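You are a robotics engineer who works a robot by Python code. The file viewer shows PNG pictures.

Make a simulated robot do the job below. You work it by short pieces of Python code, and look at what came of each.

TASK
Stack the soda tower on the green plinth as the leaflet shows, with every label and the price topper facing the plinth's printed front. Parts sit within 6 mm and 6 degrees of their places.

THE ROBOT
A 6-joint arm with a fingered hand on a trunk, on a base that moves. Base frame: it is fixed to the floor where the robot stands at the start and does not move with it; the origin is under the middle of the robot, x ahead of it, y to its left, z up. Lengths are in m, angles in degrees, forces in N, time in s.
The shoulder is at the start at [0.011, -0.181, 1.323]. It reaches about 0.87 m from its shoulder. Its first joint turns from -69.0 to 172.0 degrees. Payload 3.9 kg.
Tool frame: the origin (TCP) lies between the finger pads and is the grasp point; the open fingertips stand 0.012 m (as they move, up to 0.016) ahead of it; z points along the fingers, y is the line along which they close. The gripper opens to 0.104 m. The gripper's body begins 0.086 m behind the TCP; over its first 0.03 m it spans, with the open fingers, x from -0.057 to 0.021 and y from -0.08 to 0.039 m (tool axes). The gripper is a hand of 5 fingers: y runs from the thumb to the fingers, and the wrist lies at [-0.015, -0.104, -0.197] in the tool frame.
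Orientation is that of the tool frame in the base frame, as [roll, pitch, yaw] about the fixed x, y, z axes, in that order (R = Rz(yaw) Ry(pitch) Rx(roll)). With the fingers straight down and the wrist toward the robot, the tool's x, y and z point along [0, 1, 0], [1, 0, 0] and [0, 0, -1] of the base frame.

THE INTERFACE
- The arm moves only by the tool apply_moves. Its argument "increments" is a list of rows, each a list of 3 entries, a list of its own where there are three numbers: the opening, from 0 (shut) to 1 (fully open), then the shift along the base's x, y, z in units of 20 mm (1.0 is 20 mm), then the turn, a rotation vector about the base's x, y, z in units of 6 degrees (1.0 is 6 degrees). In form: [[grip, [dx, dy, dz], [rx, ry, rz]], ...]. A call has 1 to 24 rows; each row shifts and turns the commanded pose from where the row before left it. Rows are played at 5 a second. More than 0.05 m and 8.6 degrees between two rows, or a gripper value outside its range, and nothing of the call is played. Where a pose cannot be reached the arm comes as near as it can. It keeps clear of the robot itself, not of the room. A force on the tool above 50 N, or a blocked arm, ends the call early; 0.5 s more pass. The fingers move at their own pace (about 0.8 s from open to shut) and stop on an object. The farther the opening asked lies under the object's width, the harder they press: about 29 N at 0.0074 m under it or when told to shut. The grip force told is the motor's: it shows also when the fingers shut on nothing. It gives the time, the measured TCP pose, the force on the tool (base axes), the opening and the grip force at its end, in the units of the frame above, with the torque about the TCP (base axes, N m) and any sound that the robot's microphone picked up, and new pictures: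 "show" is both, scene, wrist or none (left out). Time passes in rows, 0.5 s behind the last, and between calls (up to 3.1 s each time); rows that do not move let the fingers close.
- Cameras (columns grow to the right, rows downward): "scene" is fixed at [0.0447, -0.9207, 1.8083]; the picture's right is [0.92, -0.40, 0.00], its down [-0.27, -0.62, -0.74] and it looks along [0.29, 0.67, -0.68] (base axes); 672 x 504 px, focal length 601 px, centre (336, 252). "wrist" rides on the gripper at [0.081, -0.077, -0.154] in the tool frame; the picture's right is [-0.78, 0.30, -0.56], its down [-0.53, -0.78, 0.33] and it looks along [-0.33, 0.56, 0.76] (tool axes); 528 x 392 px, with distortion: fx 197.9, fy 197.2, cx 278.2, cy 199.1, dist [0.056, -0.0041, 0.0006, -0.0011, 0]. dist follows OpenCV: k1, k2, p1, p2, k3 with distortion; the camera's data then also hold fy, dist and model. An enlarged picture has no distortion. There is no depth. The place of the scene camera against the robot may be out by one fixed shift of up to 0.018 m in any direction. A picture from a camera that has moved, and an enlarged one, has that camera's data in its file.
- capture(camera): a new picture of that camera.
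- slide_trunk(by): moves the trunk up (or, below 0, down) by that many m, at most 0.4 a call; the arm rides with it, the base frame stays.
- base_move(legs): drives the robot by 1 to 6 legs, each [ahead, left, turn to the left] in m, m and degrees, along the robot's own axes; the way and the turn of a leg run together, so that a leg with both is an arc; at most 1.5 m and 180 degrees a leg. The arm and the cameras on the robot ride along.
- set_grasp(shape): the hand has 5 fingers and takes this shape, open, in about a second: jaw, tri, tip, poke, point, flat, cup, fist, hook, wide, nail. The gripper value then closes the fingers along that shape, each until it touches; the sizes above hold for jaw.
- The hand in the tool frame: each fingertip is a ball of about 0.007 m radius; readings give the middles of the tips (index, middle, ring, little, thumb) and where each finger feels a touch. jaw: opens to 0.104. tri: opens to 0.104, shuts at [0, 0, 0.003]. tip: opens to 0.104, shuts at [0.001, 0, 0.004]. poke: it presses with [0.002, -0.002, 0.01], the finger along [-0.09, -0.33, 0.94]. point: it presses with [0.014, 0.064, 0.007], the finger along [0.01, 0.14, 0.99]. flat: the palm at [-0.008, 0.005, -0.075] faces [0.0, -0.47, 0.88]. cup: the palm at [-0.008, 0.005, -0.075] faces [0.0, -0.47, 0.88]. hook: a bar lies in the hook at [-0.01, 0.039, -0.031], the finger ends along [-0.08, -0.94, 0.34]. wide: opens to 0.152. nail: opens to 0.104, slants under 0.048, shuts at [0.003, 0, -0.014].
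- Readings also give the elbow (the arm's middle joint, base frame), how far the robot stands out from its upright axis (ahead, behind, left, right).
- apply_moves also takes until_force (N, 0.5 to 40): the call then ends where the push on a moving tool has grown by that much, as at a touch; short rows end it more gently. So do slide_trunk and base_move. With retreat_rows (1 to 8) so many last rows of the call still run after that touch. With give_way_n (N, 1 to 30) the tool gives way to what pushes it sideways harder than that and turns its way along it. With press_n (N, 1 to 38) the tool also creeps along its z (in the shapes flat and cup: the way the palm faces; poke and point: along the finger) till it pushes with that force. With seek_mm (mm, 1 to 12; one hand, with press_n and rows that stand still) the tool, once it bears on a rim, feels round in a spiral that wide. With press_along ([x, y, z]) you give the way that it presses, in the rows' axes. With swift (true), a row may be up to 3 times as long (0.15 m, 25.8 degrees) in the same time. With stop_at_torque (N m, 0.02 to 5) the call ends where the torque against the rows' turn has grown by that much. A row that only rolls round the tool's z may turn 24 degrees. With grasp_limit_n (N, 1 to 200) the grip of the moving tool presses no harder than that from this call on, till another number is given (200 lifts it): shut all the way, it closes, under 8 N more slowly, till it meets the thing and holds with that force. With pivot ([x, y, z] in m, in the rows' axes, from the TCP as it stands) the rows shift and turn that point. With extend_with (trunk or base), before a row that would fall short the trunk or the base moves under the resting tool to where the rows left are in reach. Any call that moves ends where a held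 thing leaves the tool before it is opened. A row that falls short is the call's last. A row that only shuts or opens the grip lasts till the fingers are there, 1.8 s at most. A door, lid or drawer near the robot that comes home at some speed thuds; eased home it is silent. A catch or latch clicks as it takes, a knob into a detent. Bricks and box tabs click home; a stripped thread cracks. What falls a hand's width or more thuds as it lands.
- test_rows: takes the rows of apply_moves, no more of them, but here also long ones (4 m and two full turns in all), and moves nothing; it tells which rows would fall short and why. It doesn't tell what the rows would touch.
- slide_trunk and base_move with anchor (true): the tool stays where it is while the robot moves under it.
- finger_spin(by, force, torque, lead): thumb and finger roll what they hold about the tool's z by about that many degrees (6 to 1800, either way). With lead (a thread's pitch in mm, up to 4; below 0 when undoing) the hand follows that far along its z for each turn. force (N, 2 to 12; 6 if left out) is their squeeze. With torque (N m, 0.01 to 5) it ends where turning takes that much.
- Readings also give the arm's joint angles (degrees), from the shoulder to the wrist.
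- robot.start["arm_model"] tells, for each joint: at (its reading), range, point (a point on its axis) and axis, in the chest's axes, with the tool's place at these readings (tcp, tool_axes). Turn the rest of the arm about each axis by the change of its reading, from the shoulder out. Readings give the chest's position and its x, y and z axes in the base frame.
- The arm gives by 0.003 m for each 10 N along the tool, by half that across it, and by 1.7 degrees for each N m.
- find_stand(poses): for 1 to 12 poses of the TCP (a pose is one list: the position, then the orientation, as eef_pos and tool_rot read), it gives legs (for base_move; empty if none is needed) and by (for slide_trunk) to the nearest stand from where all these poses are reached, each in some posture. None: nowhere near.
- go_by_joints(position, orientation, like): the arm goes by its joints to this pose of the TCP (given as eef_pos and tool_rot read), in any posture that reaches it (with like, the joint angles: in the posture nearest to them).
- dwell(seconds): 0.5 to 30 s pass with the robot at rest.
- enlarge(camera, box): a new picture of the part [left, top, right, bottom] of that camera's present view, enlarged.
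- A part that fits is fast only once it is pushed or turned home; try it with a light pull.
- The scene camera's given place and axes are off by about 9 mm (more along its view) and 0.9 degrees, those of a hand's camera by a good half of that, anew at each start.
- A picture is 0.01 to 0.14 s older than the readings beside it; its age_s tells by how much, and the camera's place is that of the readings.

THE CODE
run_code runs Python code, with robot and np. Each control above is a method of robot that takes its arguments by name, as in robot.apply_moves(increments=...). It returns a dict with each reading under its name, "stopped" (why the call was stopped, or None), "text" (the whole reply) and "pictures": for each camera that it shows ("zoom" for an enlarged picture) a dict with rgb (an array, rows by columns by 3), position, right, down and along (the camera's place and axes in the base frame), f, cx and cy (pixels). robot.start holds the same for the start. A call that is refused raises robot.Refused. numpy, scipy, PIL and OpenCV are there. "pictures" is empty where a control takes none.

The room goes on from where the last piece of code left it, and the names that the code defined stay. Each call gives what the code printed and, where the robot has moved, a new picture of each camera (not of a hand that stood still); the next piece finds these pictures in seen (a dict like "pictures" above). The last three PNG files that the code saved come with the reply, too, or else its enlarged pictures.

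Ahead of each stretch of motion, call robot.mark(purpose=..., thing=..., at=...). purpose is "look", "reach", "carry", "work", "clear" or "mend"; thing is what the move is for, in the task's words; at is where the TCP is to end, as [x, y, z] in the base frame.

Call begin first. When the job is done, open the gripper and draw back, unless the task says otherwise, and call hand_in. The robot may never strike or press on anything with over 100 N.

Request:
begin()

```text
The code runs in /workdir/runs/start0.
clock: 0.0
eef_pos: [0.5399, -0.4552, 0.938]
tool_rot: [-179.9, 0.0, 90.1]
force: [-0.3, 0.7, -0.2]
wrist_torque: [-0.01, -0.02, 0.01]
finger_gap: 0.1035
grip_force: 0.0
shape: jaw
fingertips: [[0.0057, 0.0578, 0.003], [-0.0113, 0.0597, 0.004], [-0.0283, 0.0588, -0.0003], [-0.0432, 0.0569, -0.0191], [0.0001, -0.0593, 0.003]]
joint angles: [22.4, 34.2, 0.0, 82.8, 35.4, -69.3, -4.4]
elbow: [0.1414, -0.3673, 1.0814]
trunk travel left (down, up): [-0.425, 0.032]
robot x, y, heading: [0.001, -0.0008, -0.2]
stands out: [0.616, 0.285, 0.284, 0.518]
chest position: [-0.0282, -0.0046, 1.3212]
chest axes: [[1.0, 0.0, -0.0044], [0.0, 1.0, 0.0035], [0.0044, -0.0035, 1.0]]
at 0 s; pictures: scene, wrist
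```

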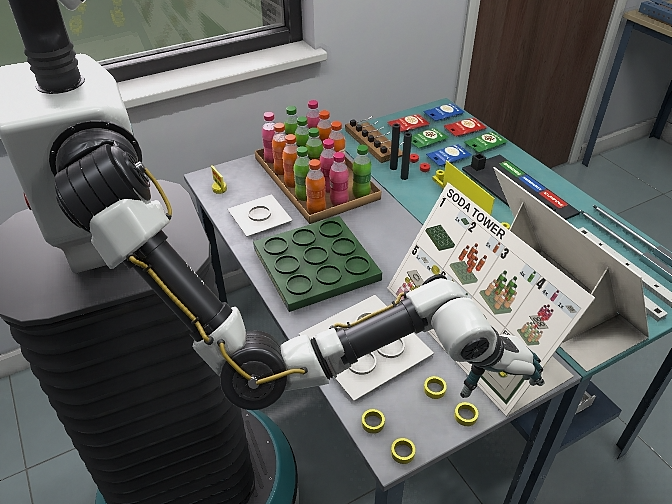

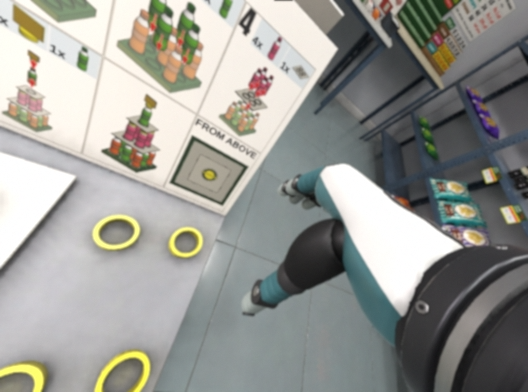

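```python
from PIL import Image
import json
print({k:v for k,v in robot.start.items() if k not in('pictures','text')})
for c,p in robot.start['pictures'].items():
    print(c,{k:v for k,v in p.items() if k!='rgb'})
z=robot.enlarge(camera='scene',box=[385,175,605,420])
print(z['text'])
Image.fromarray(z['pictures']['zoom']['rgb']).save('a.png')
z=robot.enlarge(camera='scene',box=[245,90,395,230])
Image.fromarray(z['pictures']['zoom']['rgb']).save('b.png')
z=robot.enlarge(camera='wrist',box=[0,0,340,230])
Image.fromarray(z['pictures']['zoom']['rgb']).save('c.png')
```

```text
{'stopped': None, 'clock': 0.0, 'eef_pos': [0.5399, -0.4552, 0.938], 'tool_rot': [-179.9, 0.0, 90.1], 'force': [-0.3, 0.7, -0.2], 'wrist_torque': [-0.01, -0.02, 0.01], 'finger_gap': 0.1035, 'grip_force': 0.0, 'shape': 'jaw', 'fingertips': [[0.0057, 0.0578, 0.003], [-0.0113, 0.0597, 0.004], [-0.0283, 0.0588, -0.0003], [-0.0432, 0.0569, -0.0191], [0.0001, -0.0593, 0.003]], 'joint angles': [22.4, 34.2, 0.0, 82.8, 35.4, -69.3, -4.4], 'elbow': [0.1414, -0.3673, 1.0814], 'trunk travel left (down, up)': [-0.425, 0.032], 'robot x, y, heading': [0.001, -0.0008, -0.2], 'stands out': [0.616, 0.285, 0.284, 0.518], 'chest position': [-0.0282, -0.0046, 1.3212], 'chest axes': [[1.0, 0.0, -0.0044], [0.0, 1.0, 0.0035], [0.0044, -0.0035, 1.0]], 'arm_model': {'at': [22.4, 34.21, 0.0, 82.78, 35.41, -69.26, -4.39], 'range': [[-66.0, 170.0], [-23.0, 147.0], [0.0, 0.0], [2.0, 144.0], [-164.0, 164.0], [-115.0, 115.0], [-172.0, 172.0]], 'point': [[0.0388, -0.107, 0.0015], [0.0388, -0.1767, 0.0017], [0.0702, -0.2327, -0.074], [0.1709, -0.3636, -0.2392], [0.2696, -0.3871, -0.2358], [0.463, -0.463, -0.1799], [0.4963, -0.4633, -0.2237]], 'axis': [[0.0, -1.0, 0.0035], [-0.9242, -0.0013, -0.3819], [0.0, 0.0, 0.0], [-0.2147, -0.8252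, 0.5225], [0.9566, -0.0697, 0.2831], [-0.0608, -0.9973, -0.0402], [0.6054, -0.0048, -0.7959]], 'slides': [False, False, False, False, False, False, False], 'tcp': [0.5683, -0.4492, -0.3768], 'tool_axes': [[-0.0001, 1.0, -0.0061], [1.0, 0.0001, 0.0045], [0.0045, -0.0061, -1.0]]}}
scene {'position': array([ 0.0447, -0.9207,  1.8083]), 'right': array([ 0.9173, -0.3981,  0.    ]), 'down': array([-0.2697, -0.6215, -0.7355]), 'along': array([ 0.2928,  0.6747, -0.6775]), 'f': 601.1, 'cx': 336.0, 'cy': 252.0, 'age_s': 0.102}
wrist {'position': array([ 0.4644, -0.3737,  1.0919]), 'right': array([ 0.2953, -0.7781,  0.5545]), 'down': array([-0.7774, -0.533 , -0.3338]), 'along': array([ 0.5553, -0.3325, -0.7623]), 'f': 197.9, 'cx': 278.2, 'cy': 199.1, 'fy': 197.2, 'dist': array([ 0.056 , -0.0041,  0.0006, -0.0011,  0.    ]), 'model': 'radial', 'age_s': 0.037}
2.06 times; it has an f, cx and cy of its own
at 0 s; pictures: a.png, b.png, c.png
```

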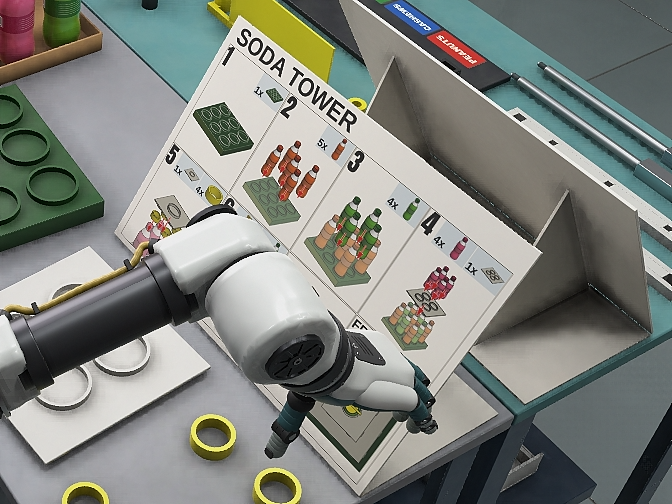

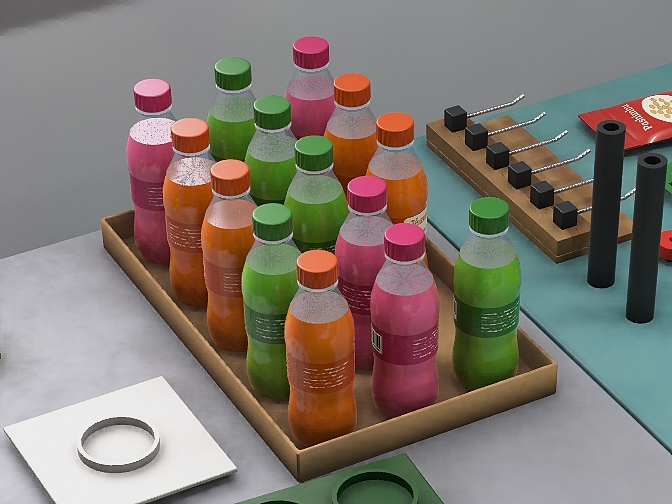

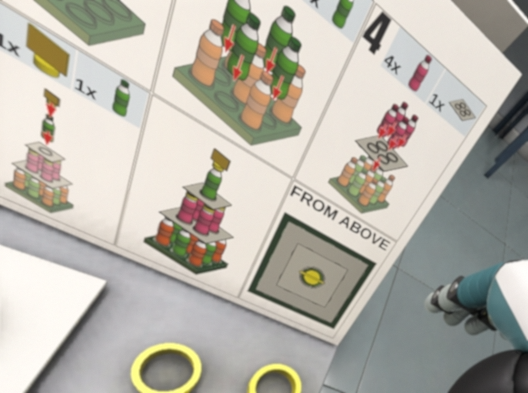

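```python
def zoom(cam,box,name):
    z=robot.enlarge(camera=cam,box=box)
    p=z['pictures']['zoom']
    Image.fromarray(p['rgb']).save(name)
    return p
zoom('scene',[415,190,527,274],'a.png')
zoom('scene',[470,235,590,355],'b.png')
zoom('scene',[380,235,470,315],'c.png')
```

```text
at 0 s; pictures: a.png, b.png, c.png
```

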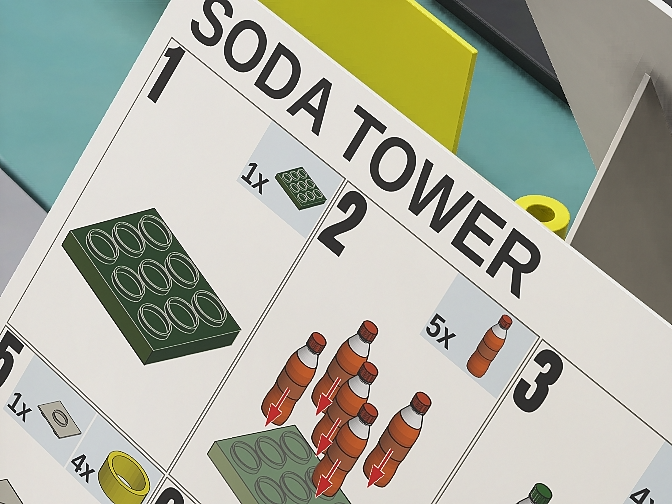

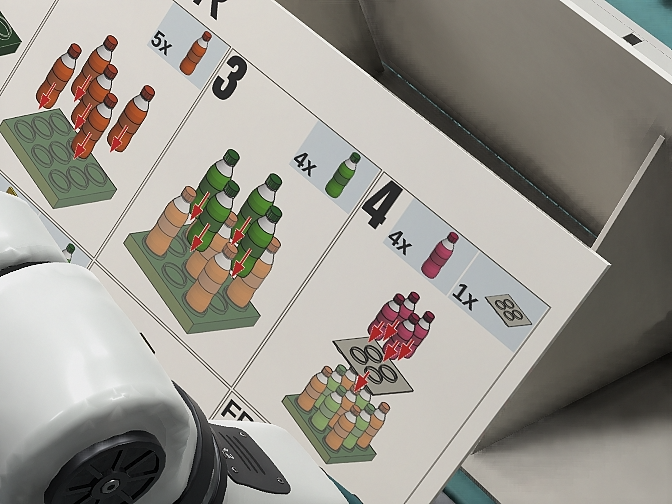

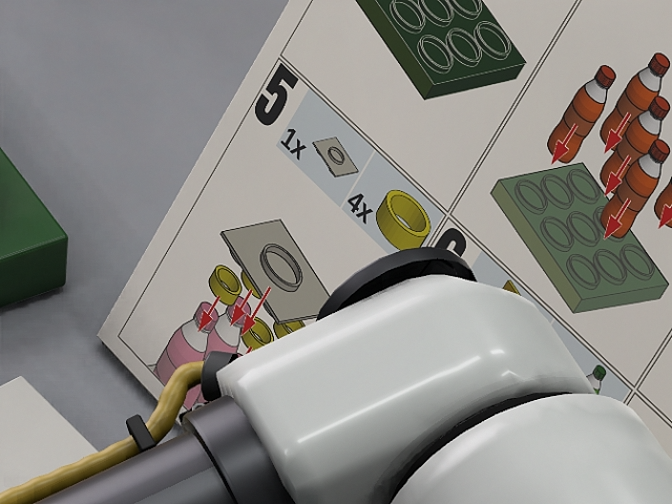

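```python
zoom('wrist',[0,0,130,140],'a.png')
zoom('wrist',[80,80,260,215],'b.png')
zoom('wrist',[100,0,320,150],'c.png')
```

```text
at 0 s; pictures: a.png, b.png, c.png
```

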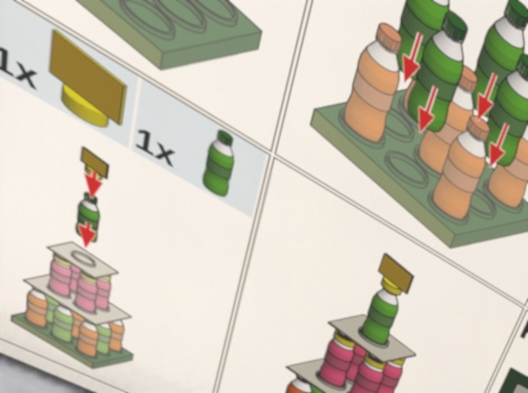

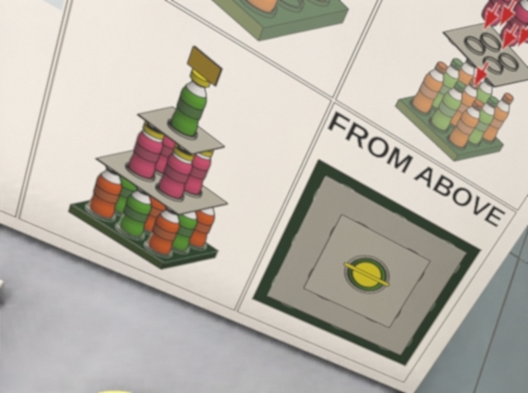

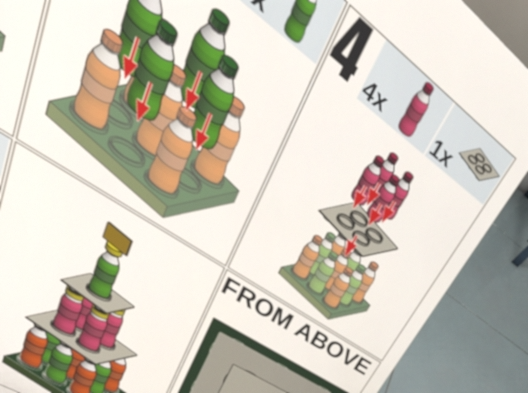

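```python
zoom('scene',[245,205,395,317],'a.png')
zoom('scene',[190,150,302,240],'b.png')
zoom('scene',[290,285,500,475],'c.png')
```

```text
at 0 s; pictures: a.png, b.png, c.png
```

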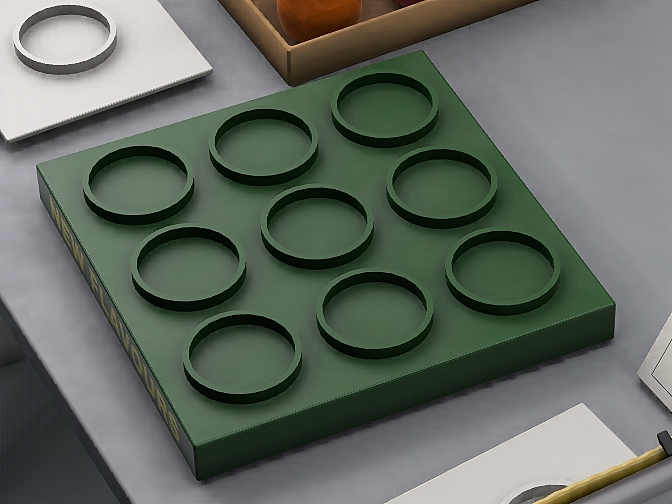

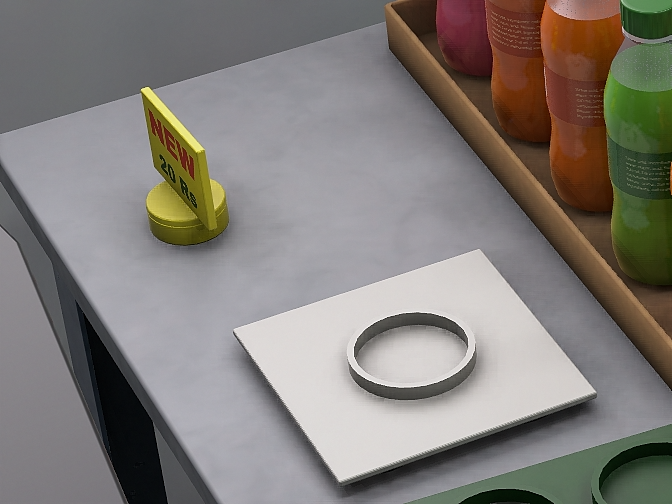

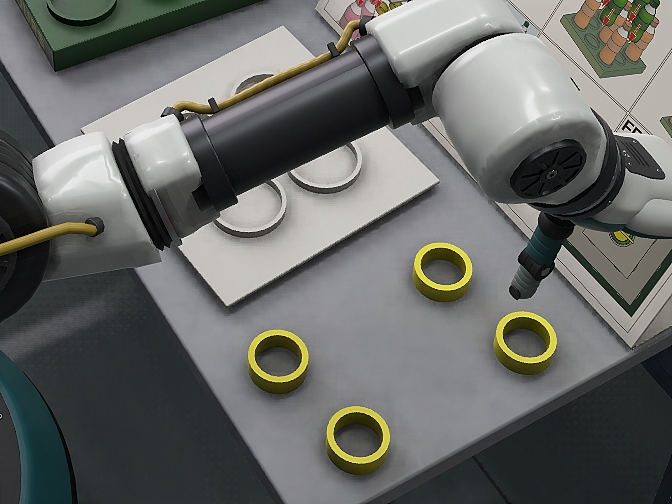

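```python
zoom('scene',[285,135,397,219],'a.png')
zoom('scene',[250,95,362,179],'b.png')
zoom('scene',[250,125,362,209],'c.png')
```

```text
at 0 s; pictures: a.png, b.png, c.png
```

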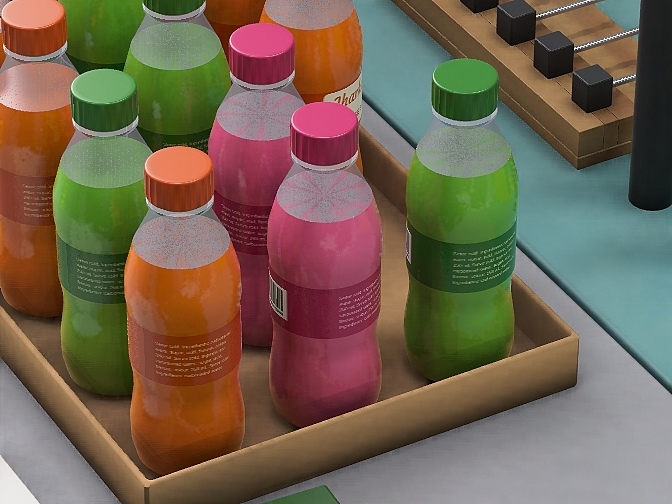

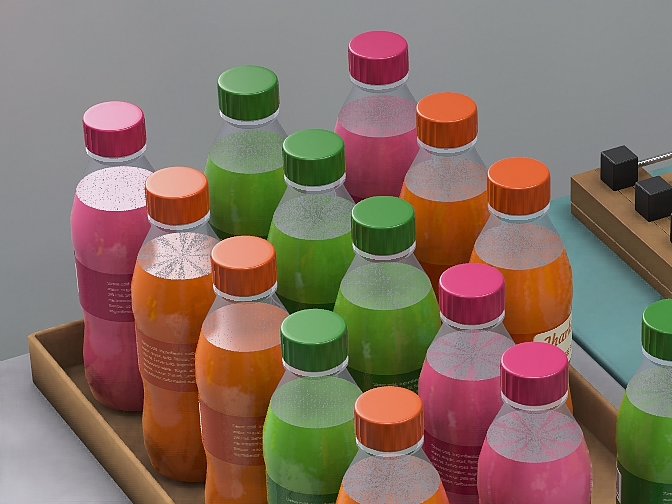

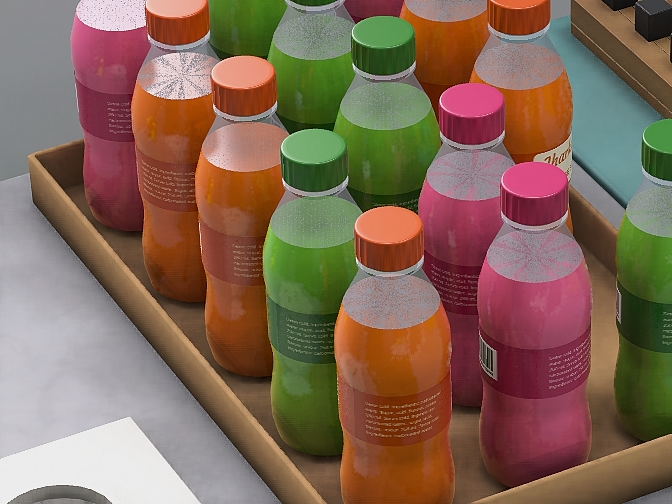

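```python
import cv2
from scipy.spatial.transform import Rotation as Rot
S0=robot.start['pictures']['scene']; W0=robot.start['pictures']['wrist']
def ray(p,u,v):
    if 'dist' in p and p.get('dist') is not None and np.any(p['dist']):
        K=np.array([[p['f'],0,p['cx']],[0,p.get('fy',p['f']),p['cy']],[0,0,1]])
        x,y=cv2.undistortPoints(np.array([[[u,v]]],float),K,np.array(p['dist'],float))[0,0]
    else:
        x=(u-p['cx'])/p['f']; y=(v-p['cy'])/p.get('fy',p['f'])
    d=np.array(p['along'])+x*np.array(p['right'])+y*np.array(p['down'])
    return np.array(p['position'],float),d/np.linalg.norm(d)
def onz(p,u,v,z):
    o,d=ray(p,u,v); return o+d*(z-o[2])/d[2]
def proj(p,X):
    X=np.atleast_2d(X)-np.array(p['position'])
    x=X@np.array(p['right']);y=X@np.array(p['down']);z=X@np.array(p['along'])
    x=x/z;y=y/z
    if 'dist' in p and p.get('dist') is not None and np.any(p['dist']):
        k1,k2,p1,p2,k3=p['dist']; r2=x*x+y*y; k=1+k1*r2+k2*r2**2+k3*r2**3
        x,y=x*k+2*p1*x*y+p2*(r2+2*x*x), y*k+p1*(r2+2*y*y)+2*p2*x*y
    return np.stack([p['cx']+p['f']*x,p['cy']+p.get('fy',p['f'])*y],1)
def tri(rays):
    A=np.zeros((3,3));b=np.zeros(3)
    for o,d in rays:
        M=np.eye(3)-np.outer(d,d);A+=M;b+=M@o
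    X=np.linalg.solve(A,b)
    return X,[float(np.linalg.norm(np.cross(X-o,d))) for o,d in rays]
zc=robot.enlarge(camera='scene',box=[290,285,500,475])['pictures']['zoom']
print({k:v for k,v in zc.items() if k!='rgb'}, zc['rgb'].shape)
for (a,b) in [((443,265),(116,232)),((526,336),(186,242)),((358,434),(124,377))]:
    print(tri([ray(zc,*a),ray(W0,*b)]))
print(tri([ray(zc,439,182),ray(W0,76,176)]))
Image.fromarray(W0['rgb']).resize((1056,784),Image.LANCZOS).save('a.png')
```

```text
{'position': array([ 0.0447, -0.9207,  1.8083]), 'right': array([ 0.9173, -0.3981,  0.    ]), 'down': array([-0.2697, -0.6215, -0.7355]), 'along': array([ 0.2928,  0.6747, -0.6775]), 'f': 1594.6, 'cx': 179.5, 'cy': -87.5, 'age_s': 0.102} (504, 672, 3)
(array([ 0.52301403, -0.32429728,  0.75239706]), [0.00647321620827164, 0.006473216208271713])
(array([ 0.55023989, -0.40455027,  0.74686452]), [0.005790982046586142, 0.00579098204658625])
(array([ 0.39406153, -0.42712284,  0.75410437]), [0.004850440119647328, 0.0048504401196472055])
(array([ 0.5684237 , -0.24344268,  0.73959697]), [0.006420078341660672, 0.0064200783416608525])
at 0 s; pictures: a.png
```

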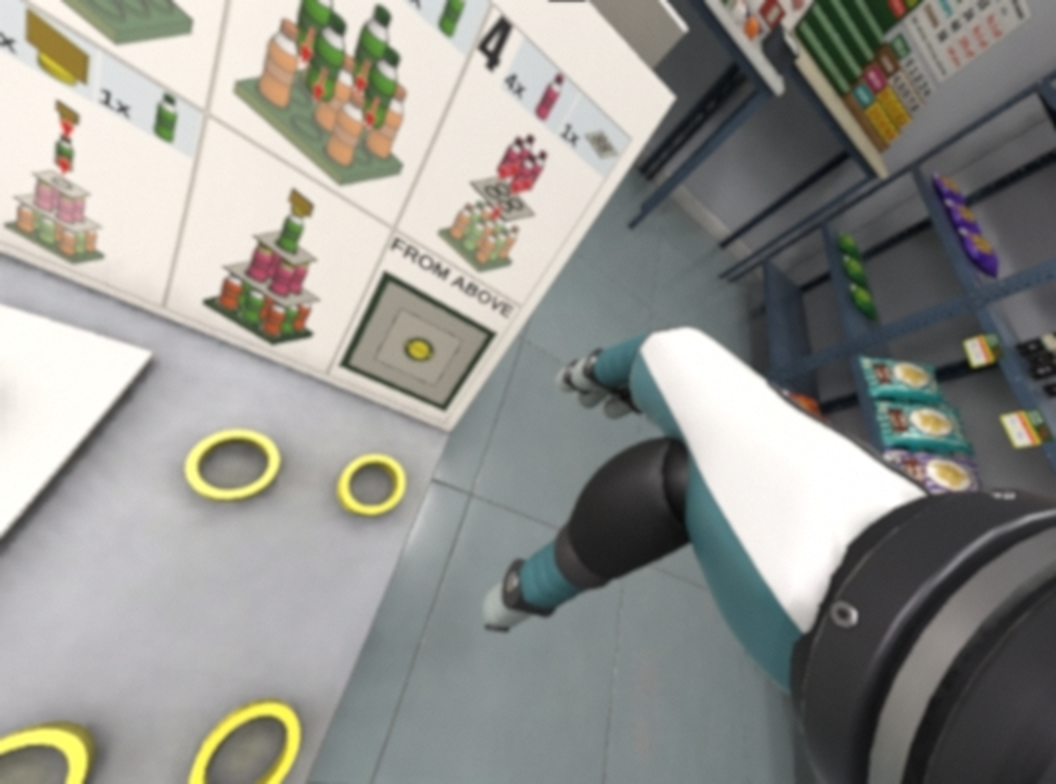

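```python
ZT=0.735
zp=robot.enlarge(camera='scene',box=[245,205,395,317])['pictures']['zoom']
zb=robot.enlarge(camera='scene',box=[190,150,302,240])['pictures']['zoom']
zk=robot.enlarge(camera='scene',box=[245,90,395,230])['pictures']['zoom']
np.set_printoptions(precision=4,suppress=True,linewidth=150)
print('plinth bottom',onz(zp,197,481,ZT),onz(zp,613,338,ZT))
for h in (0.025,0.03):
  print('plinth top',h,[onz(zp,*q,ZT+h) for q in [(37,165),(423,51),(616,304),(195,446)]])
rings=[(138,180),(263,142),(385,105),(188,262),(317,221),(441,184),(242,351),(375,308),(503,267)]
for q in rings: print(onz(zp,*q,ZT+0.036))
print('small board',[onz(zb,*q,ZT+0.005) for q in [(233,330),(480,250),(597,394),(339,482)]],onz(zb,411,350,ZT+0.013))
print('topper',onz(zb,188,222,ZT),onz(zb,188,203,ZT+0.015))
print('big board',[onz(zc,*q,ZT+0.005) for q in [(81,131),(282,27),(439,182),(228,305)]])
print('crate',[onz(zk,*q,ZT+0.035) for q in [(101,219),(298,452),(557,364)]],onz(zk,299,481,ZT),onz(zk,556,393,ZT))
caps={'P1':(152,89),'O1':(189,128),'O2':(229,170),'G1':(272,214),'O3':(317,261),'G2':(232,67),'G3':(272,105),'G4':(314,146),'P2':(367,187),'P3':(404,234),'P4':(311,47),'O4':(351,83),'O5':(395,123),'G5':(488,208)}
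for h in (0.15,0.16,0.17):
  print(h,{k:onz(zk,*q,ZT+h)[:2] for k,q in caps.items()})
print('bottoms',onz(zk,322,425,ZT+0.005),onz(zk,405,397,ZT+0.005),onz(zk,485,371,ZT+0.005))
print('table',onz(S0,186,175,ZT),onz(S0,384,487,ZT),onz(S0,581,379,ZT))
print('leaflet',onz(S0,388,288,ZT),onz(S0,507,415,ZT))
```

```text
plinth bottom [ 0.322  -0.0008  0.735 ] [0.5724 0.0067 0.735 ]
plinth top 0.025 [array([0.3147, 0.2467, 0.76  ]), array([0.5644, 0.2532, 0.76  ]), array([0.5736, 0.0081, 0.76  ]), array([0.3231, 0.0012, 0.76  ])]
plinth top 0.03 [array([0.3134, 0.2411, 0.765 ]), array([0.5619, 0.2476, 0.765 ]), array([0.571 , 0.0037, 0.765 ]), array([ 0.3217, -0.0032,  0.765 ])]
[0.3613 0.1989 0.771 ]
[0.4393 0.2012 0.771 ]
[0.5179 0.2035 0.771 ]
[0.3642 0.1231 0.771 ]
[0.4428 0.1256 0.771 ]
[0.5199 0.1263 0.771 ]
[0.3671 0.0463 0.771 ]
[0.4456 0.0481 0.771 ]
[0.5235 0.0496 0.771 ]
small board [array([0.2956, 0.4318, 0.74  ]), array([0.4325, 0.4453, 0.74  ]), array([0.4474, 0.3104, 0.74  ]), array([0.31  , 0.2976, 0.74  ])] [0.371  0.3706 0.748 ]
topper [0.3002 0.5365 0.735 ] [0.3011 0.5324 0.75  ]
big board [array([ 0.3181, -0.0777,  0.74  ]), array([ 0.5309, -0.0365,  0.74  ]), array([ 0.573, -0.248,  0.74 ]), array([ 0.3612, -0.2866,  0.74  ])]
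crate [array([0.4463, 0.6415, 0.77  ]), array([0.4854, 0.2768, 0.77  ]), array([0.7152, 0.2977, 0.77  ])] [0.4879 0.284  0.735 ] [0.7195 0.3042 0.735 ]
0.15 {'P1': array([0.5013, 0.6396]), 'O1': array([0.5088, 0.5682]), 'O2': array([0.5167, 0.4953]), 'G1': array([0.5252, 0.4225]), 'O3': array([0.5332, 0.3494]), 'G2': array([0.5755, 0.6474]), 'G3': array([0.5841, 0.5753]), 'G4': array([0.592 , 0.5018]), 'P2': array([0.6075, 0.4287]), 'P3': array([0.6077, 0.3566]), 'P4': array([0.6499, 0.6525]), 'O4': array([0.658 , 0.5824]), 'O5': array([0.6662, 0.5085]), 'G5': array([0.6819, 0.3637])}
0.16 {'P1': array([0.4964, 0.6227]), 'O1': array([0.5038, 0.5521]), 'O2': array([0.5115, 0.4799]), 'G1': array([0.52 , 0.408]), 'O3': array([0.5279, 0.3356]), 'G2': array([0.5698, 0.6304]), 'G3': array([0.5783, 0.5591]), 'G4': array([0.5861, 0.4864]), 'P2': array([0.6014, 0.4141]), 'P3': array([0.6016, 0.3428]), 'P4': array([0.6433, 0.6355]), 'O4': array([0.6513, 0.5661]), 'O5': array([0.6594, 0.493 ]), 'G5': array([0.675 , 0.3498])}
0.17 {'P1': array([0.4914, 0.6058]), 'O1': array([0.4988, 0.536 ]), 'O2': array([0.5064, 0.4646]), 'G1': array([0.5148, 0.3934]), 'O3': array([0.5226, 0.3219]), 'G2': array([0.564 , 0.6134]), 'G3': array([0.5724, 0.5429]), 'G4': array([0.5802, 0.471 ]), 'P2': array([0.5953, 0.3995]), 'P3': array([0.5955, 0.3289]), 'P4': array([0.6368, 0.6184]), 'O4': array([0.6447, 0.5498]), 'O5': array([0.6527, 0.4775]), 'G5': array([0.6681, 0.3359])}
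bottoms [0.528  0.3353 0.74  ] [0.6027 0.3422 0.74  ] [0.6764 0.3478 0.74  ]
table [0.2258 0.6501 0.735 ] [ 0.3345 -0.4759  0.735 ] [ 0.8304 -0.4296  0.735 ]
leaflet [ 0.5742 -0.0237  0.735 ] [ 0.6329 -0.4398  0.735 ]
at 0 s; pictures: 018_zoom.png, 019_zoom.png, 020_zoom.png
```

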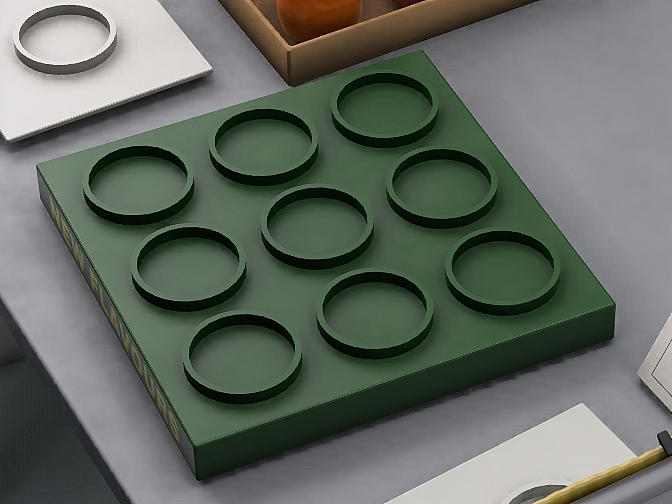

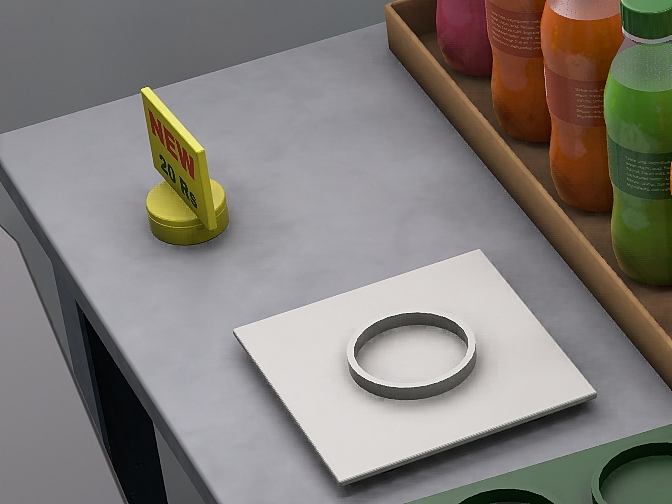

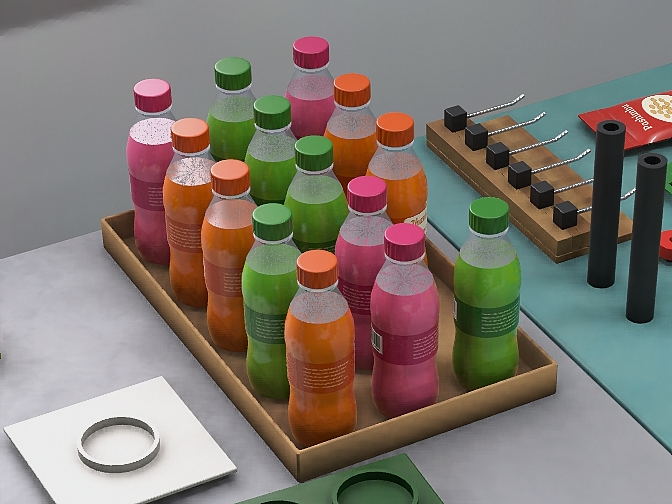

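```python
AM=robot.start['arm_model']
JI=[0,1,3,4,5,6]
q0=np.array(AM['at']); PT=np.array(AM['point']); AX=np.array(AM['axis']); RG=np.array(AM['range'])
T0p=np.array(AM['tcp']); T0R=np.array(AM['tool_axes']).T
U,_,Vt=np.linalg.svd(T0R);T0R=U@Vt
def rotm(a,t):
    a=a/np.linalg.norm(a);K=np.array([[0,-a[2],a[1]],[a[2],0,-a[0]],[-a[1],a[0],0]])
    return np.eye(3)+np.sin(t)*K+(1-np.cos(t))*K@K
def fk(q):
    R=np.eye(3);p=np.zeros(3);pts=[];axs=[]
    for i in JI:
        pts.append(R@PT[i]+p);axs.append(R@AX[i])
        Ri=rotm(AX[i],np.radians(q[i]-q0[i]))
        p=p+R@(PT[i]-Ri@PT[i]);R=R@Ri
    return R@T0p+p,R@T0R,np.array(pts),np.array(axs)
def ik(p,R,q,it=60,lim=True):
    q=np.array(q,float)
    for _ in range(it):
        pp,RR,pts,axs=fk(q)
        e=np.r_[p-pp,0.3*Rot.from_matrix(R@RR.T).as_rotvec()]
        if np.linalg.norm(e)<1e-4: return q,True
        J=np.vstack([np.cross(axs,pp-pts).T,0.3*axs.T])
        dq=J.T@np.linalg.solve(J@J.T+1e-4*np.eye(6),e)
        m=np.abs(dq).max()
        if m>0.35: dq*=0.35/m
        q[JI]+=np.degrees(dq)
        if lim: q=np.clip(q,RG[:,0],RG[:,1])
    return q,False
def Rdown(yaw):  # yaw as in tool_rot (90 = start)
    return Rot.from_euler('xyz',[180,0,yaw],degrees=True).as_matrix()
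CH0=np.array([-0.0282,-0.0046,1.3212])
def tochest(p,R,base,dz=0):
    Rb=Rot.from_euler('z',base[2],degrees=True).as_matrix()
    c=np.array([base[0],base[1],0])+Rb@CH0+[0,0,dz]
    return Rb.T@(np.array(p)-c),Rb.T@R
def yawrange(p,base,dz=0,step=10):
    pc,Rc=tochest(p,Rdown(90+base[2]),base,dz)
    q,ok=ik(pc,Rc,q0,200)
    y0=90+base[2]
    if not ok:
        for y0 in np.array([110,130,70,150,50,170])+base[2]:
            pc,Rc=tochest(p,Rdown(y0),base,dz);q,ok=ik(pc,Rc,q0,200)
            if ok:break
        if not ok: return None
    out=[]
    for s in(-1,1):
        qq=q.copy();y=y0
        while abs(y-y0)<360:
            pc,Rc=tochest(p,Rdown(y+s*step),base,dz)
            q2,ok=ik(pc,Rc,qq,30)
            if not ok or np.abs(q2-qq).max()>45:break
            qq=q2;y+=s*step
        out.append((y,np.round(qq[JI]).astype(int).tolist()))
    return out
pp,RR,pts,axs=fk(q0);print(pts, T0R.T@(pts[-1]-T0p),T0R.T@(pts[-2]-T0p),T0R.T@axs[-1])
for base in [(-0.05,0.45,0),(-0.05,0.55,5),(-0.03,0.35,20)]:
  for dz in (0,-0.1):
    print(base,dz)
    for n,p in [('O3',(0.528,0.335,0.89)),('P1',(0.496,0.62,0.89)),('P4',(0.643,0.635,0.89)),('G5',(0.675,0.35,0.89)),('mid',(0.443,0.125,0.915)),('br',(0.523,0.05,0.915)),('fr',(0.367,0.046,0.915))]:
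        print(' ',n,yawrange(p,base,dz))
```

```text
[[ 0.0388 -0.107   0.0015]
 [ 0.0388 -0.1767  0.0017]
 [ 0.1709 -0.3636 -0.2392]
 [ 0.2696 -0.3871 -0.2358]
 [ 0.463  -0.463  -0.1799]
 [ 0.4963 -0.4633 -0.2237]] [-0.015  -0.0713 -0.1533] [-0.015  -0.1044 -0.1973] [0.     0.6018 0.7986]
(-0.05, 0.45, 0) 0
  O3 [(0, [50, -21, 25, -48, -91, 113]), (180, [51, -1, 43, 36, -92, -87])]
  P1 None
  P4 None
  G5 None
  mid [(-30, [36, -1, 60, -35, -113, 111]), (190, [41, 22, 60, 55, -113, -99])]
  br [(-20, [57, 6, 21, -32, -89, 109]), (140, [47, 27, 46, 53, -82, -69])]
  fr [(-20, [20, 10, 85, -28, -113, 96]), (190, [27, 37, 73, 72, -113, -98])]
(-0.05, 0.45, 0) -0.1
  O3 [(70, [30, -22, 84, -34, -80, 21]), (200, [62, -2, 40, 37, -110, -98])]
  P1 None
  P4 None
  G5 [(70, [67, -14, 17, -30, -55, 43]), (110, [67, -9, 24, 6, -55, -15])]
  mid [(0, [33, -1, 85, -41, -112, 72]), (170, [36, 31, 85, 69, -111, -65])]
  br [(-30, [62, 7, 29, -32, -106, 109]), (160, [63, 28, 37, 51, -101, -84])]
  fr [(np.int64(130), [-6, 76, 111, 89, -55, -25]), (np.int64(180), [26, 49, 88, 88, -110, -76])]
(-0.05, 0.55, 5) 0
  O3 [(-25, [55, -6, 20, -33, -99, 127]), (185, [52, 14, 37, 45, -97, -98])]
  P1 [(np.int64(145), [29, -22, 74, 5, -76, -44]), (np.int64(195), [50, -15, 42, 27, -91, -87])]
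  P4 None
  G5 None
  mid [(-45, [40, 16, 51, -18, -115, 122]), (185, [46, 36, 40, 59, -108, -110])]
  br [(-15, [57, 20, 16, -27, -79, 99]), (115, [39, 41, 47, 59, -69, -51])]
  fr [(np.int64(115), [-28, 83, 92, 105, -29, -35]), (np.int64(195), [41, 45, 39, 61, -114, -127])]
(-0.05, 0.55, 5) -0.1
  O3 [(-15, [49, -7, 50, -41, -112, 104]), (195, [56, 14, 50, 47, -115, -95])]
  P1 [(np.int64(165), [39, -21, 78, 16, -99, -54]), (np.int64(215), [61, -17, 39, 30, -109, -97])]
  P4 [(np.int64(105), [61, -22, 29, -17, -56, 11]), (np.int64(125), [65, -19, 26, 2, -56, -16])]
  G5 [(45, [64, -4, 22, -34, -66, 62]), (125, [70, 8, 20, 28, -62, -44])]
  mid [(5, [27, 22, 91, -18, -112, 73]), (175, [39, 46, 67, 77, -111, -82])]
  br [(-25, [62, 21, 27, -27, -97, 99]), (135, [57, 43, 37, 57, -89, -70])]
  fr [(np.int64(145), [-11, 88, 83, 124, -62, -69]), (np.int64(175), [24, 62, 69, 94, -106, -89])]
(-0.03, 0.35, 20) 0
  O3 [(-40, [61, -9, 11, -17, -108, 159]), (240, [57, 4, 29, 30, -111, -129])]
  P1 [(np.int64(170), [42, -23, 51, 11, -70, -50]), (np.int64(190), [55, -19, 31, 24, -72, -70])]
  P4 None
  G5 [(50, [56, -6, 17, -42, -63, 81]), (150, [58, 8, 26, 35, -61, -57])]
  mid [(10, [8, 7, 101, -32, -112, 87]), (220, [16, 40, 89, 79, -115, -97])]
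  br [(-10, [24, 19, 76, -19, -113, 104]), (210, [38, 39, 52, 64, -114, -114])]
  fr None
(-0.03, 0.35, 20) -0.1
  O3 [(10, [38, -16, 67, -52, -113, 93]), (190, [36, 12, 87, 52, -111, -62])]
  P1 [(np.int64(190), [52, -22, 53, 20, -90, -61]), (np.int64(210), [69, -19, 23, 30, -88, -82])]
  P4 None
  G5 [(30, [68, -8, 13, -40, -82, 94]), (160, [59, 10, 42, 36, -81, -56])]
  mid [(np.int64(50), [5, 19, 127, -14, -112, 54]), (np.int64(80), [-13, 50, 136, 19, -89, 60])]
  br [(np.int64(150), [-4, 78, 98, 100, -58, -39]), (np.int64(190), [28, 54, 77, 88, -106, -79])]
  fr None
at 0 s; pictures: none, as the robot has not moved
```

```python
p=zoom('scene',[0,150,336,504],'a.png')
p2=zoom('scene',[0,0,336,252],'b.png')
img=S0['rgb'].copy()
img=cv2.resize(img,None,fx=2,fy=2,interpolation=cv2.INTER_CUBIC)
for z,r,c in [(0.3,0.285,(255,0,0)),(0.74,0.25,(0,255,0)),(1.0,0.25,(255,255,0)),(1.0,0.2,(0,255,255))]:
    t=np.linspace(0,2*np.pi,80)
    uv=proj(S0,np.c_[r*np.cos(t),r*np.sin(t),np.full(80,z)])*2
    cv2.polylines(img,[uv.astype(np.int32)],True,c,1)
Image.fromarray(img).save('c.png')
print('wall/floor',onz(S0,0,378,0),onz(S0,25,368,0),onz(S0,225,292,0))
```

```text
wall/floor [-0.5565  0.7469  0.    ] [-0.4713  0.7581  0.    ] [0.3072 0.8388 0.    ]
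at 0 s; pictures: a.png, b.png, c.png
```

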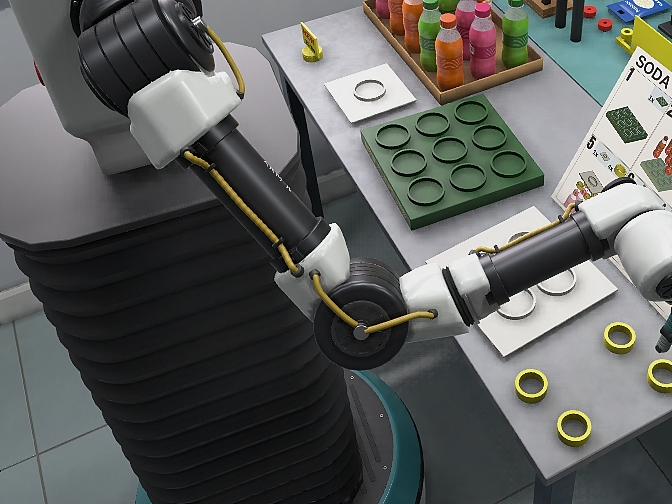

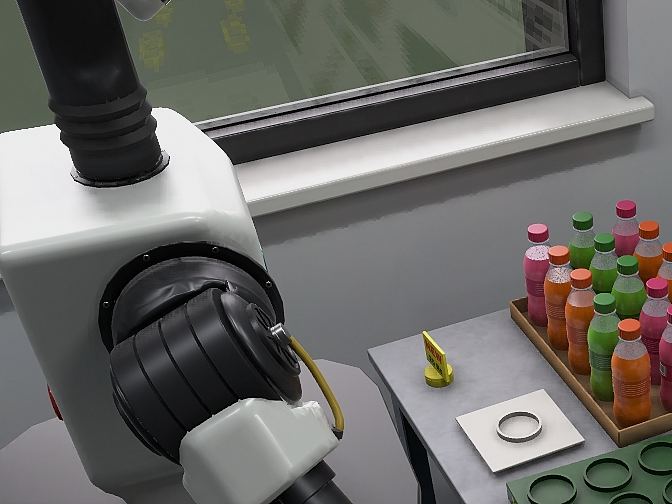

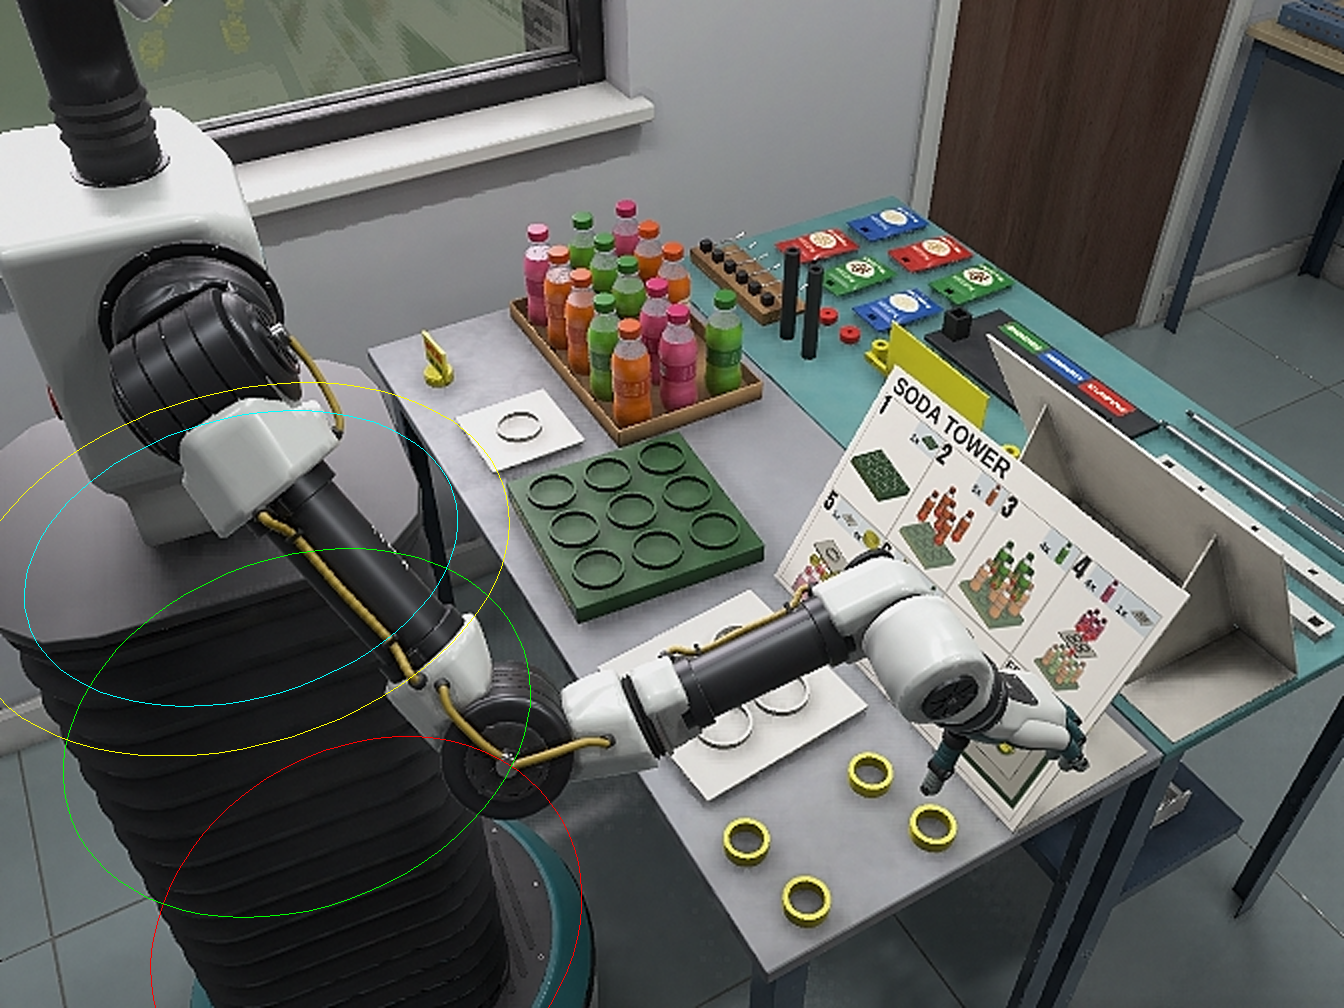

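```python
for z in (1.05,1.08,1.11):
    print(z,[onz(p,*q,z)[:2] for q in [(0,108),(24,92),(240,42),(262,55),(290,110),(301,165),(200,200),(120,225),(60,246),(25,249),(0,235)]])
for q in [(335,380),(352,440),(358,490)]:
    o,d=ray(p,*q); print([o+d*(y-o[1])/d[1] for y in (-0.12,0,0.12)])
print('leg',onz(p,322,208,0),onz(p,305,205,0))
print('sill',[onz(p2,655,118,z) for z in (0.85,0.9,0.95)],[onz(p2,250,215,z) for z in (0.85,0.9,0.95)])
print(robot.find_stand(poses=[[0.643,0.635,0.89,180,0,120],[0.443,0.125,0.915,180,0,90]])['text'])
```

```text
1.05 [array([-0.1999,  0.165 ]), array([-0.1683,  0.1892]), array([0.1346, 0.1875]), array([0.1576, 0.142 ]), array([0.1642, 0.0024]), array([ 0.15  , -0.1096]), array([ 0.0208, -0.1207]), array([-0.0737, -0.1244]), array([-0.1413, -0.1307]), array([-0.1787, -0.1194]), array([-0.2047, -0.0847])]
1.08 [array([-0.1902,  0.122 ]), array([-0.1598,  0.1452]), array([0.1311, 0.1437]), array([0.1531, 0.1   ]), array([ 0.1594, -0.0342]), array([ 0.1458, -0.1417]), array([ 0.0217, -0.1524]), array([-0.069 , -0.1559]), array([-0.1339, -0.1619]), array([-0.1698, -0.1511]), array([-0.1948, -0.1178])]
1.11 [array([-0.1805,  0.0791]), array([-0.1514,  0.1013]), array([0.1275, 0.0998]), array([0.1486, 0.0579]), array([ 0.1547, -0.0707]), array([ 0.1417, -0.1738]), array([ 0.0227, -0.184 ]), array([-0.0643, -0.1874]), array([-0.1265, -0.1932]), array([-0.161 , -0.1828]), array([-0.185 , -0.1508])]
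[array([ 0.136 , -0.12  ,  0.5751]), array([0.1497, 0.    , 0.3903]), array([0.1634, 0.12  , 0.2055])]
[array([ 0.144 , -0.12  ,  0.3734]), array([0.1589, 0.    , 0.1584]), array([ 0.1738,  0.12  , -0.0567])]
[array([ 0.1366, -0.12  ,  0.185 ]), array([ 0.1503,  0.    , -0.0583]), array([ 0.1641,  0.12  , -0.3016])]
leg [ 0.3052  0.8144 -0.    ] [0.2633 0.8455 0.    ]
sill [array([0.8403, 0.9897, 0.85  ]), array([0.7988, 0.89  , 0.9   ]), array([0.7573, 0.7903, 0.95  ])] [array([0.113, 0.924, 0.85 ]), array([0.1094, 0.8277, 0.9   ]), array([0.1058, 0.7315, 0.95  ])]
legs: [[0.075, 0.075, 0.0], [0.0, 0.0, 60.0]]
by: -0.4
at 0 s; pictures: scene, wrist
```

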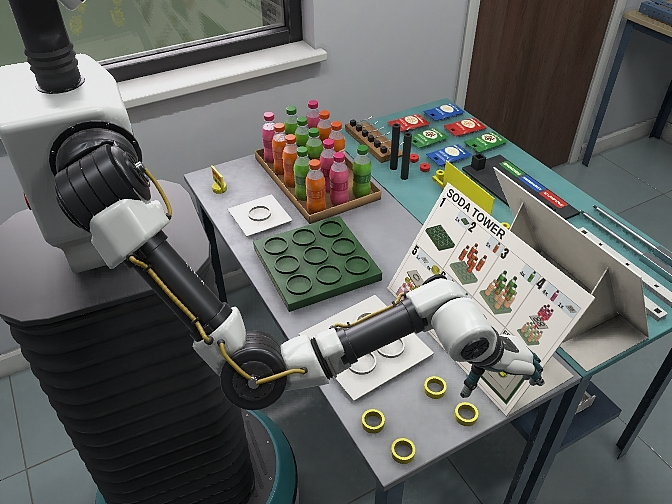

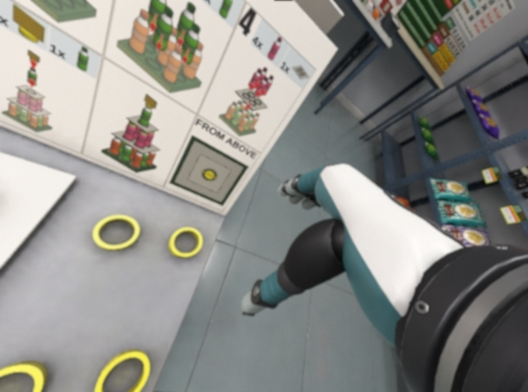

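```python
def zs(X,w=112,cam='scene',P=None):
    P=P or S0
    u,v=proj(P,X)[0]; h=w*0.75
    H,W=P['rgb'].shape[:2]
    l=int(round(min(max(u-w/2,0),W-w)));t=int(round(min(max(v-h/2,0),H-h)))
    return robot.enlarge(camera=cam,box=[l,t,l+w,t+int(h)])['pictures']['zoom']
def circ(c,r,n=72):
    t=np.linspace(0,2*np.pi,n,endpoint=False); return np.c_[c[0]+r*np.cos(t),c[1]+r*np.sin(t),np.full(n,c[2])]
def draw(p,curves,name,s=2,crop=None):
    img=cv2.resize(p['rgb'],None,fx=s,fy=s,interpolation=cv2.INTER_CUBIC)
    for cu in curves:
        col=(255,255,0)
        if isinstance(cu,tuple): cu,col=cu
        uv=proj(p,cu)*s-0.5
        cv2.polylines(img,[(uv*16).astype(np.int32)],True,col,1,cv2.LINE_AA,4)
    if crop is not None: img=img[crop[1]*s:crop[3]*s,crop[0]*s:crop[2]*s]
    if name: Image.fromarray(img).save(name)
    return img
ZC=ZT+0.16
B={k:onz(zk,*q,ZC) for k,q in caps.items()}
pz=zs(B['G5']-[0,0,0.08])
c=B['G5']
prof=[(0,0.014),(0.014,0.014),(0.018,0.015),(0.05,0.028),(0.075,0.027),(0.1,0.026),(0.14,0.028),(0.155,0.022)]
draw(pz,[circ(c-[0,0,h],r) for h,r in prof],'a.png',3,(220,50,450,450))
Image.fromarray(draw(pz,[],None,3,(220,50,450,450))).save('b.png')
```

```text
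at 0 s; pictures: a.png, b.png
```

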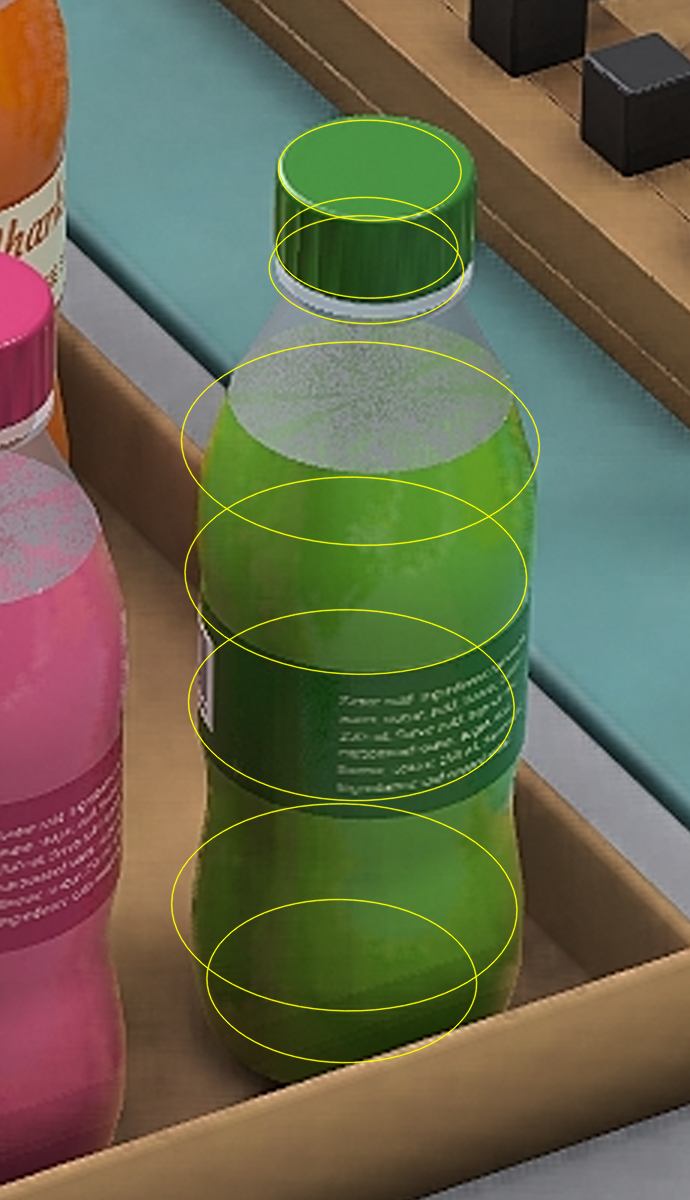

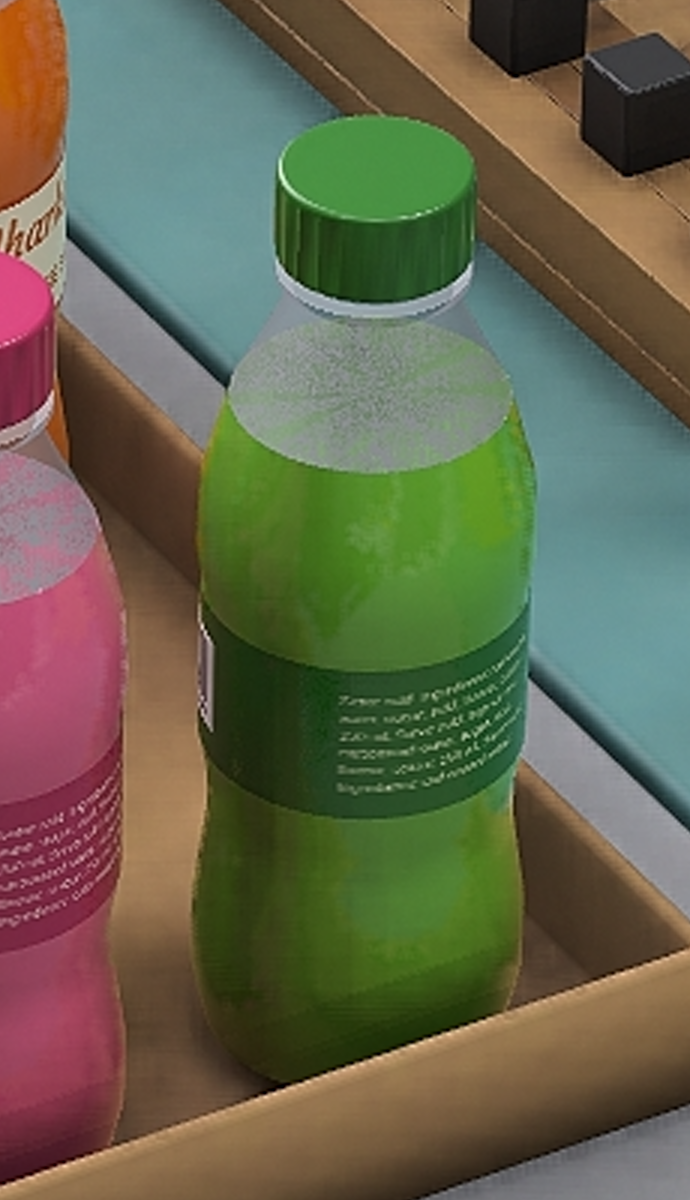

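```python
def unwrap(p,c,r=0.0262,h0=0.068,h1=0.110,span=85,ppd=4,ppm=4,az0=None,axis=np.array([0,0,1.])):
    o=np.array(p['position']); a0=np.degrees(np.arctan2(o[1]-c[1],o[0]-c[0]))
    if az0 is None: az0=round(a0)
    az=az0+np.arange(-span*ppd,span*ppd+1)/ppd
    hs=np.arange(h0,h1,0.001/ppm/2)
    A,H=np.meshgrid(np.radians(az),hs)
    X=np.stack([c[0]+r*np.cos(A),c[1]+r*np.sin(A),np.full(A.shape,c[2])],-1)-H[...,None]*axis
    uv=proj(p,X.reshape(-1,3)).reshape(*A.shape,2).astype(np.float32)-0.5
    im=cv2.remap(p['rgb'],uv[...,0],uv[...,1],cv2.INTER_CUBIC)
    return im,az
def ticks(im,az,name=''):
    im=np.vstack([np.zeros((22,im.shape[1],3),np.uint8),im])
    for i,a in enumerate(az):
        if abs(a/10-round(a/10))<1e-6:
            cv2.line(im,(i,14),(i,28),(255,255,0),1)
            if round(a)%20==0: cv2.putText(im,str(int(round(a))%360),(i-12,11),0,0.4,(255,255,255),1,cv2.LINE_AA)
    cv2.putText(im,name,(2,45),0,0.6,(255,255,0),2)
    return im
ims=[]
for k in ['O3','P3','G5','G1','O2','O1','P1','P2','O5','G4']:
    pz=zs(B[k]-[0,0,0.08])
    im,az=unwrap(pz,B[k]+[0.0018,-0.0008,0],ppd=3,ppm=2)
    ims.append(ticks(im,az,k))
Image.fromarray(np.hstack([np.vstack(ims[:5]),np.vstack(ims[5:])])).save('a.png')
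```

```text
at 0 s; pictures: a.png
```

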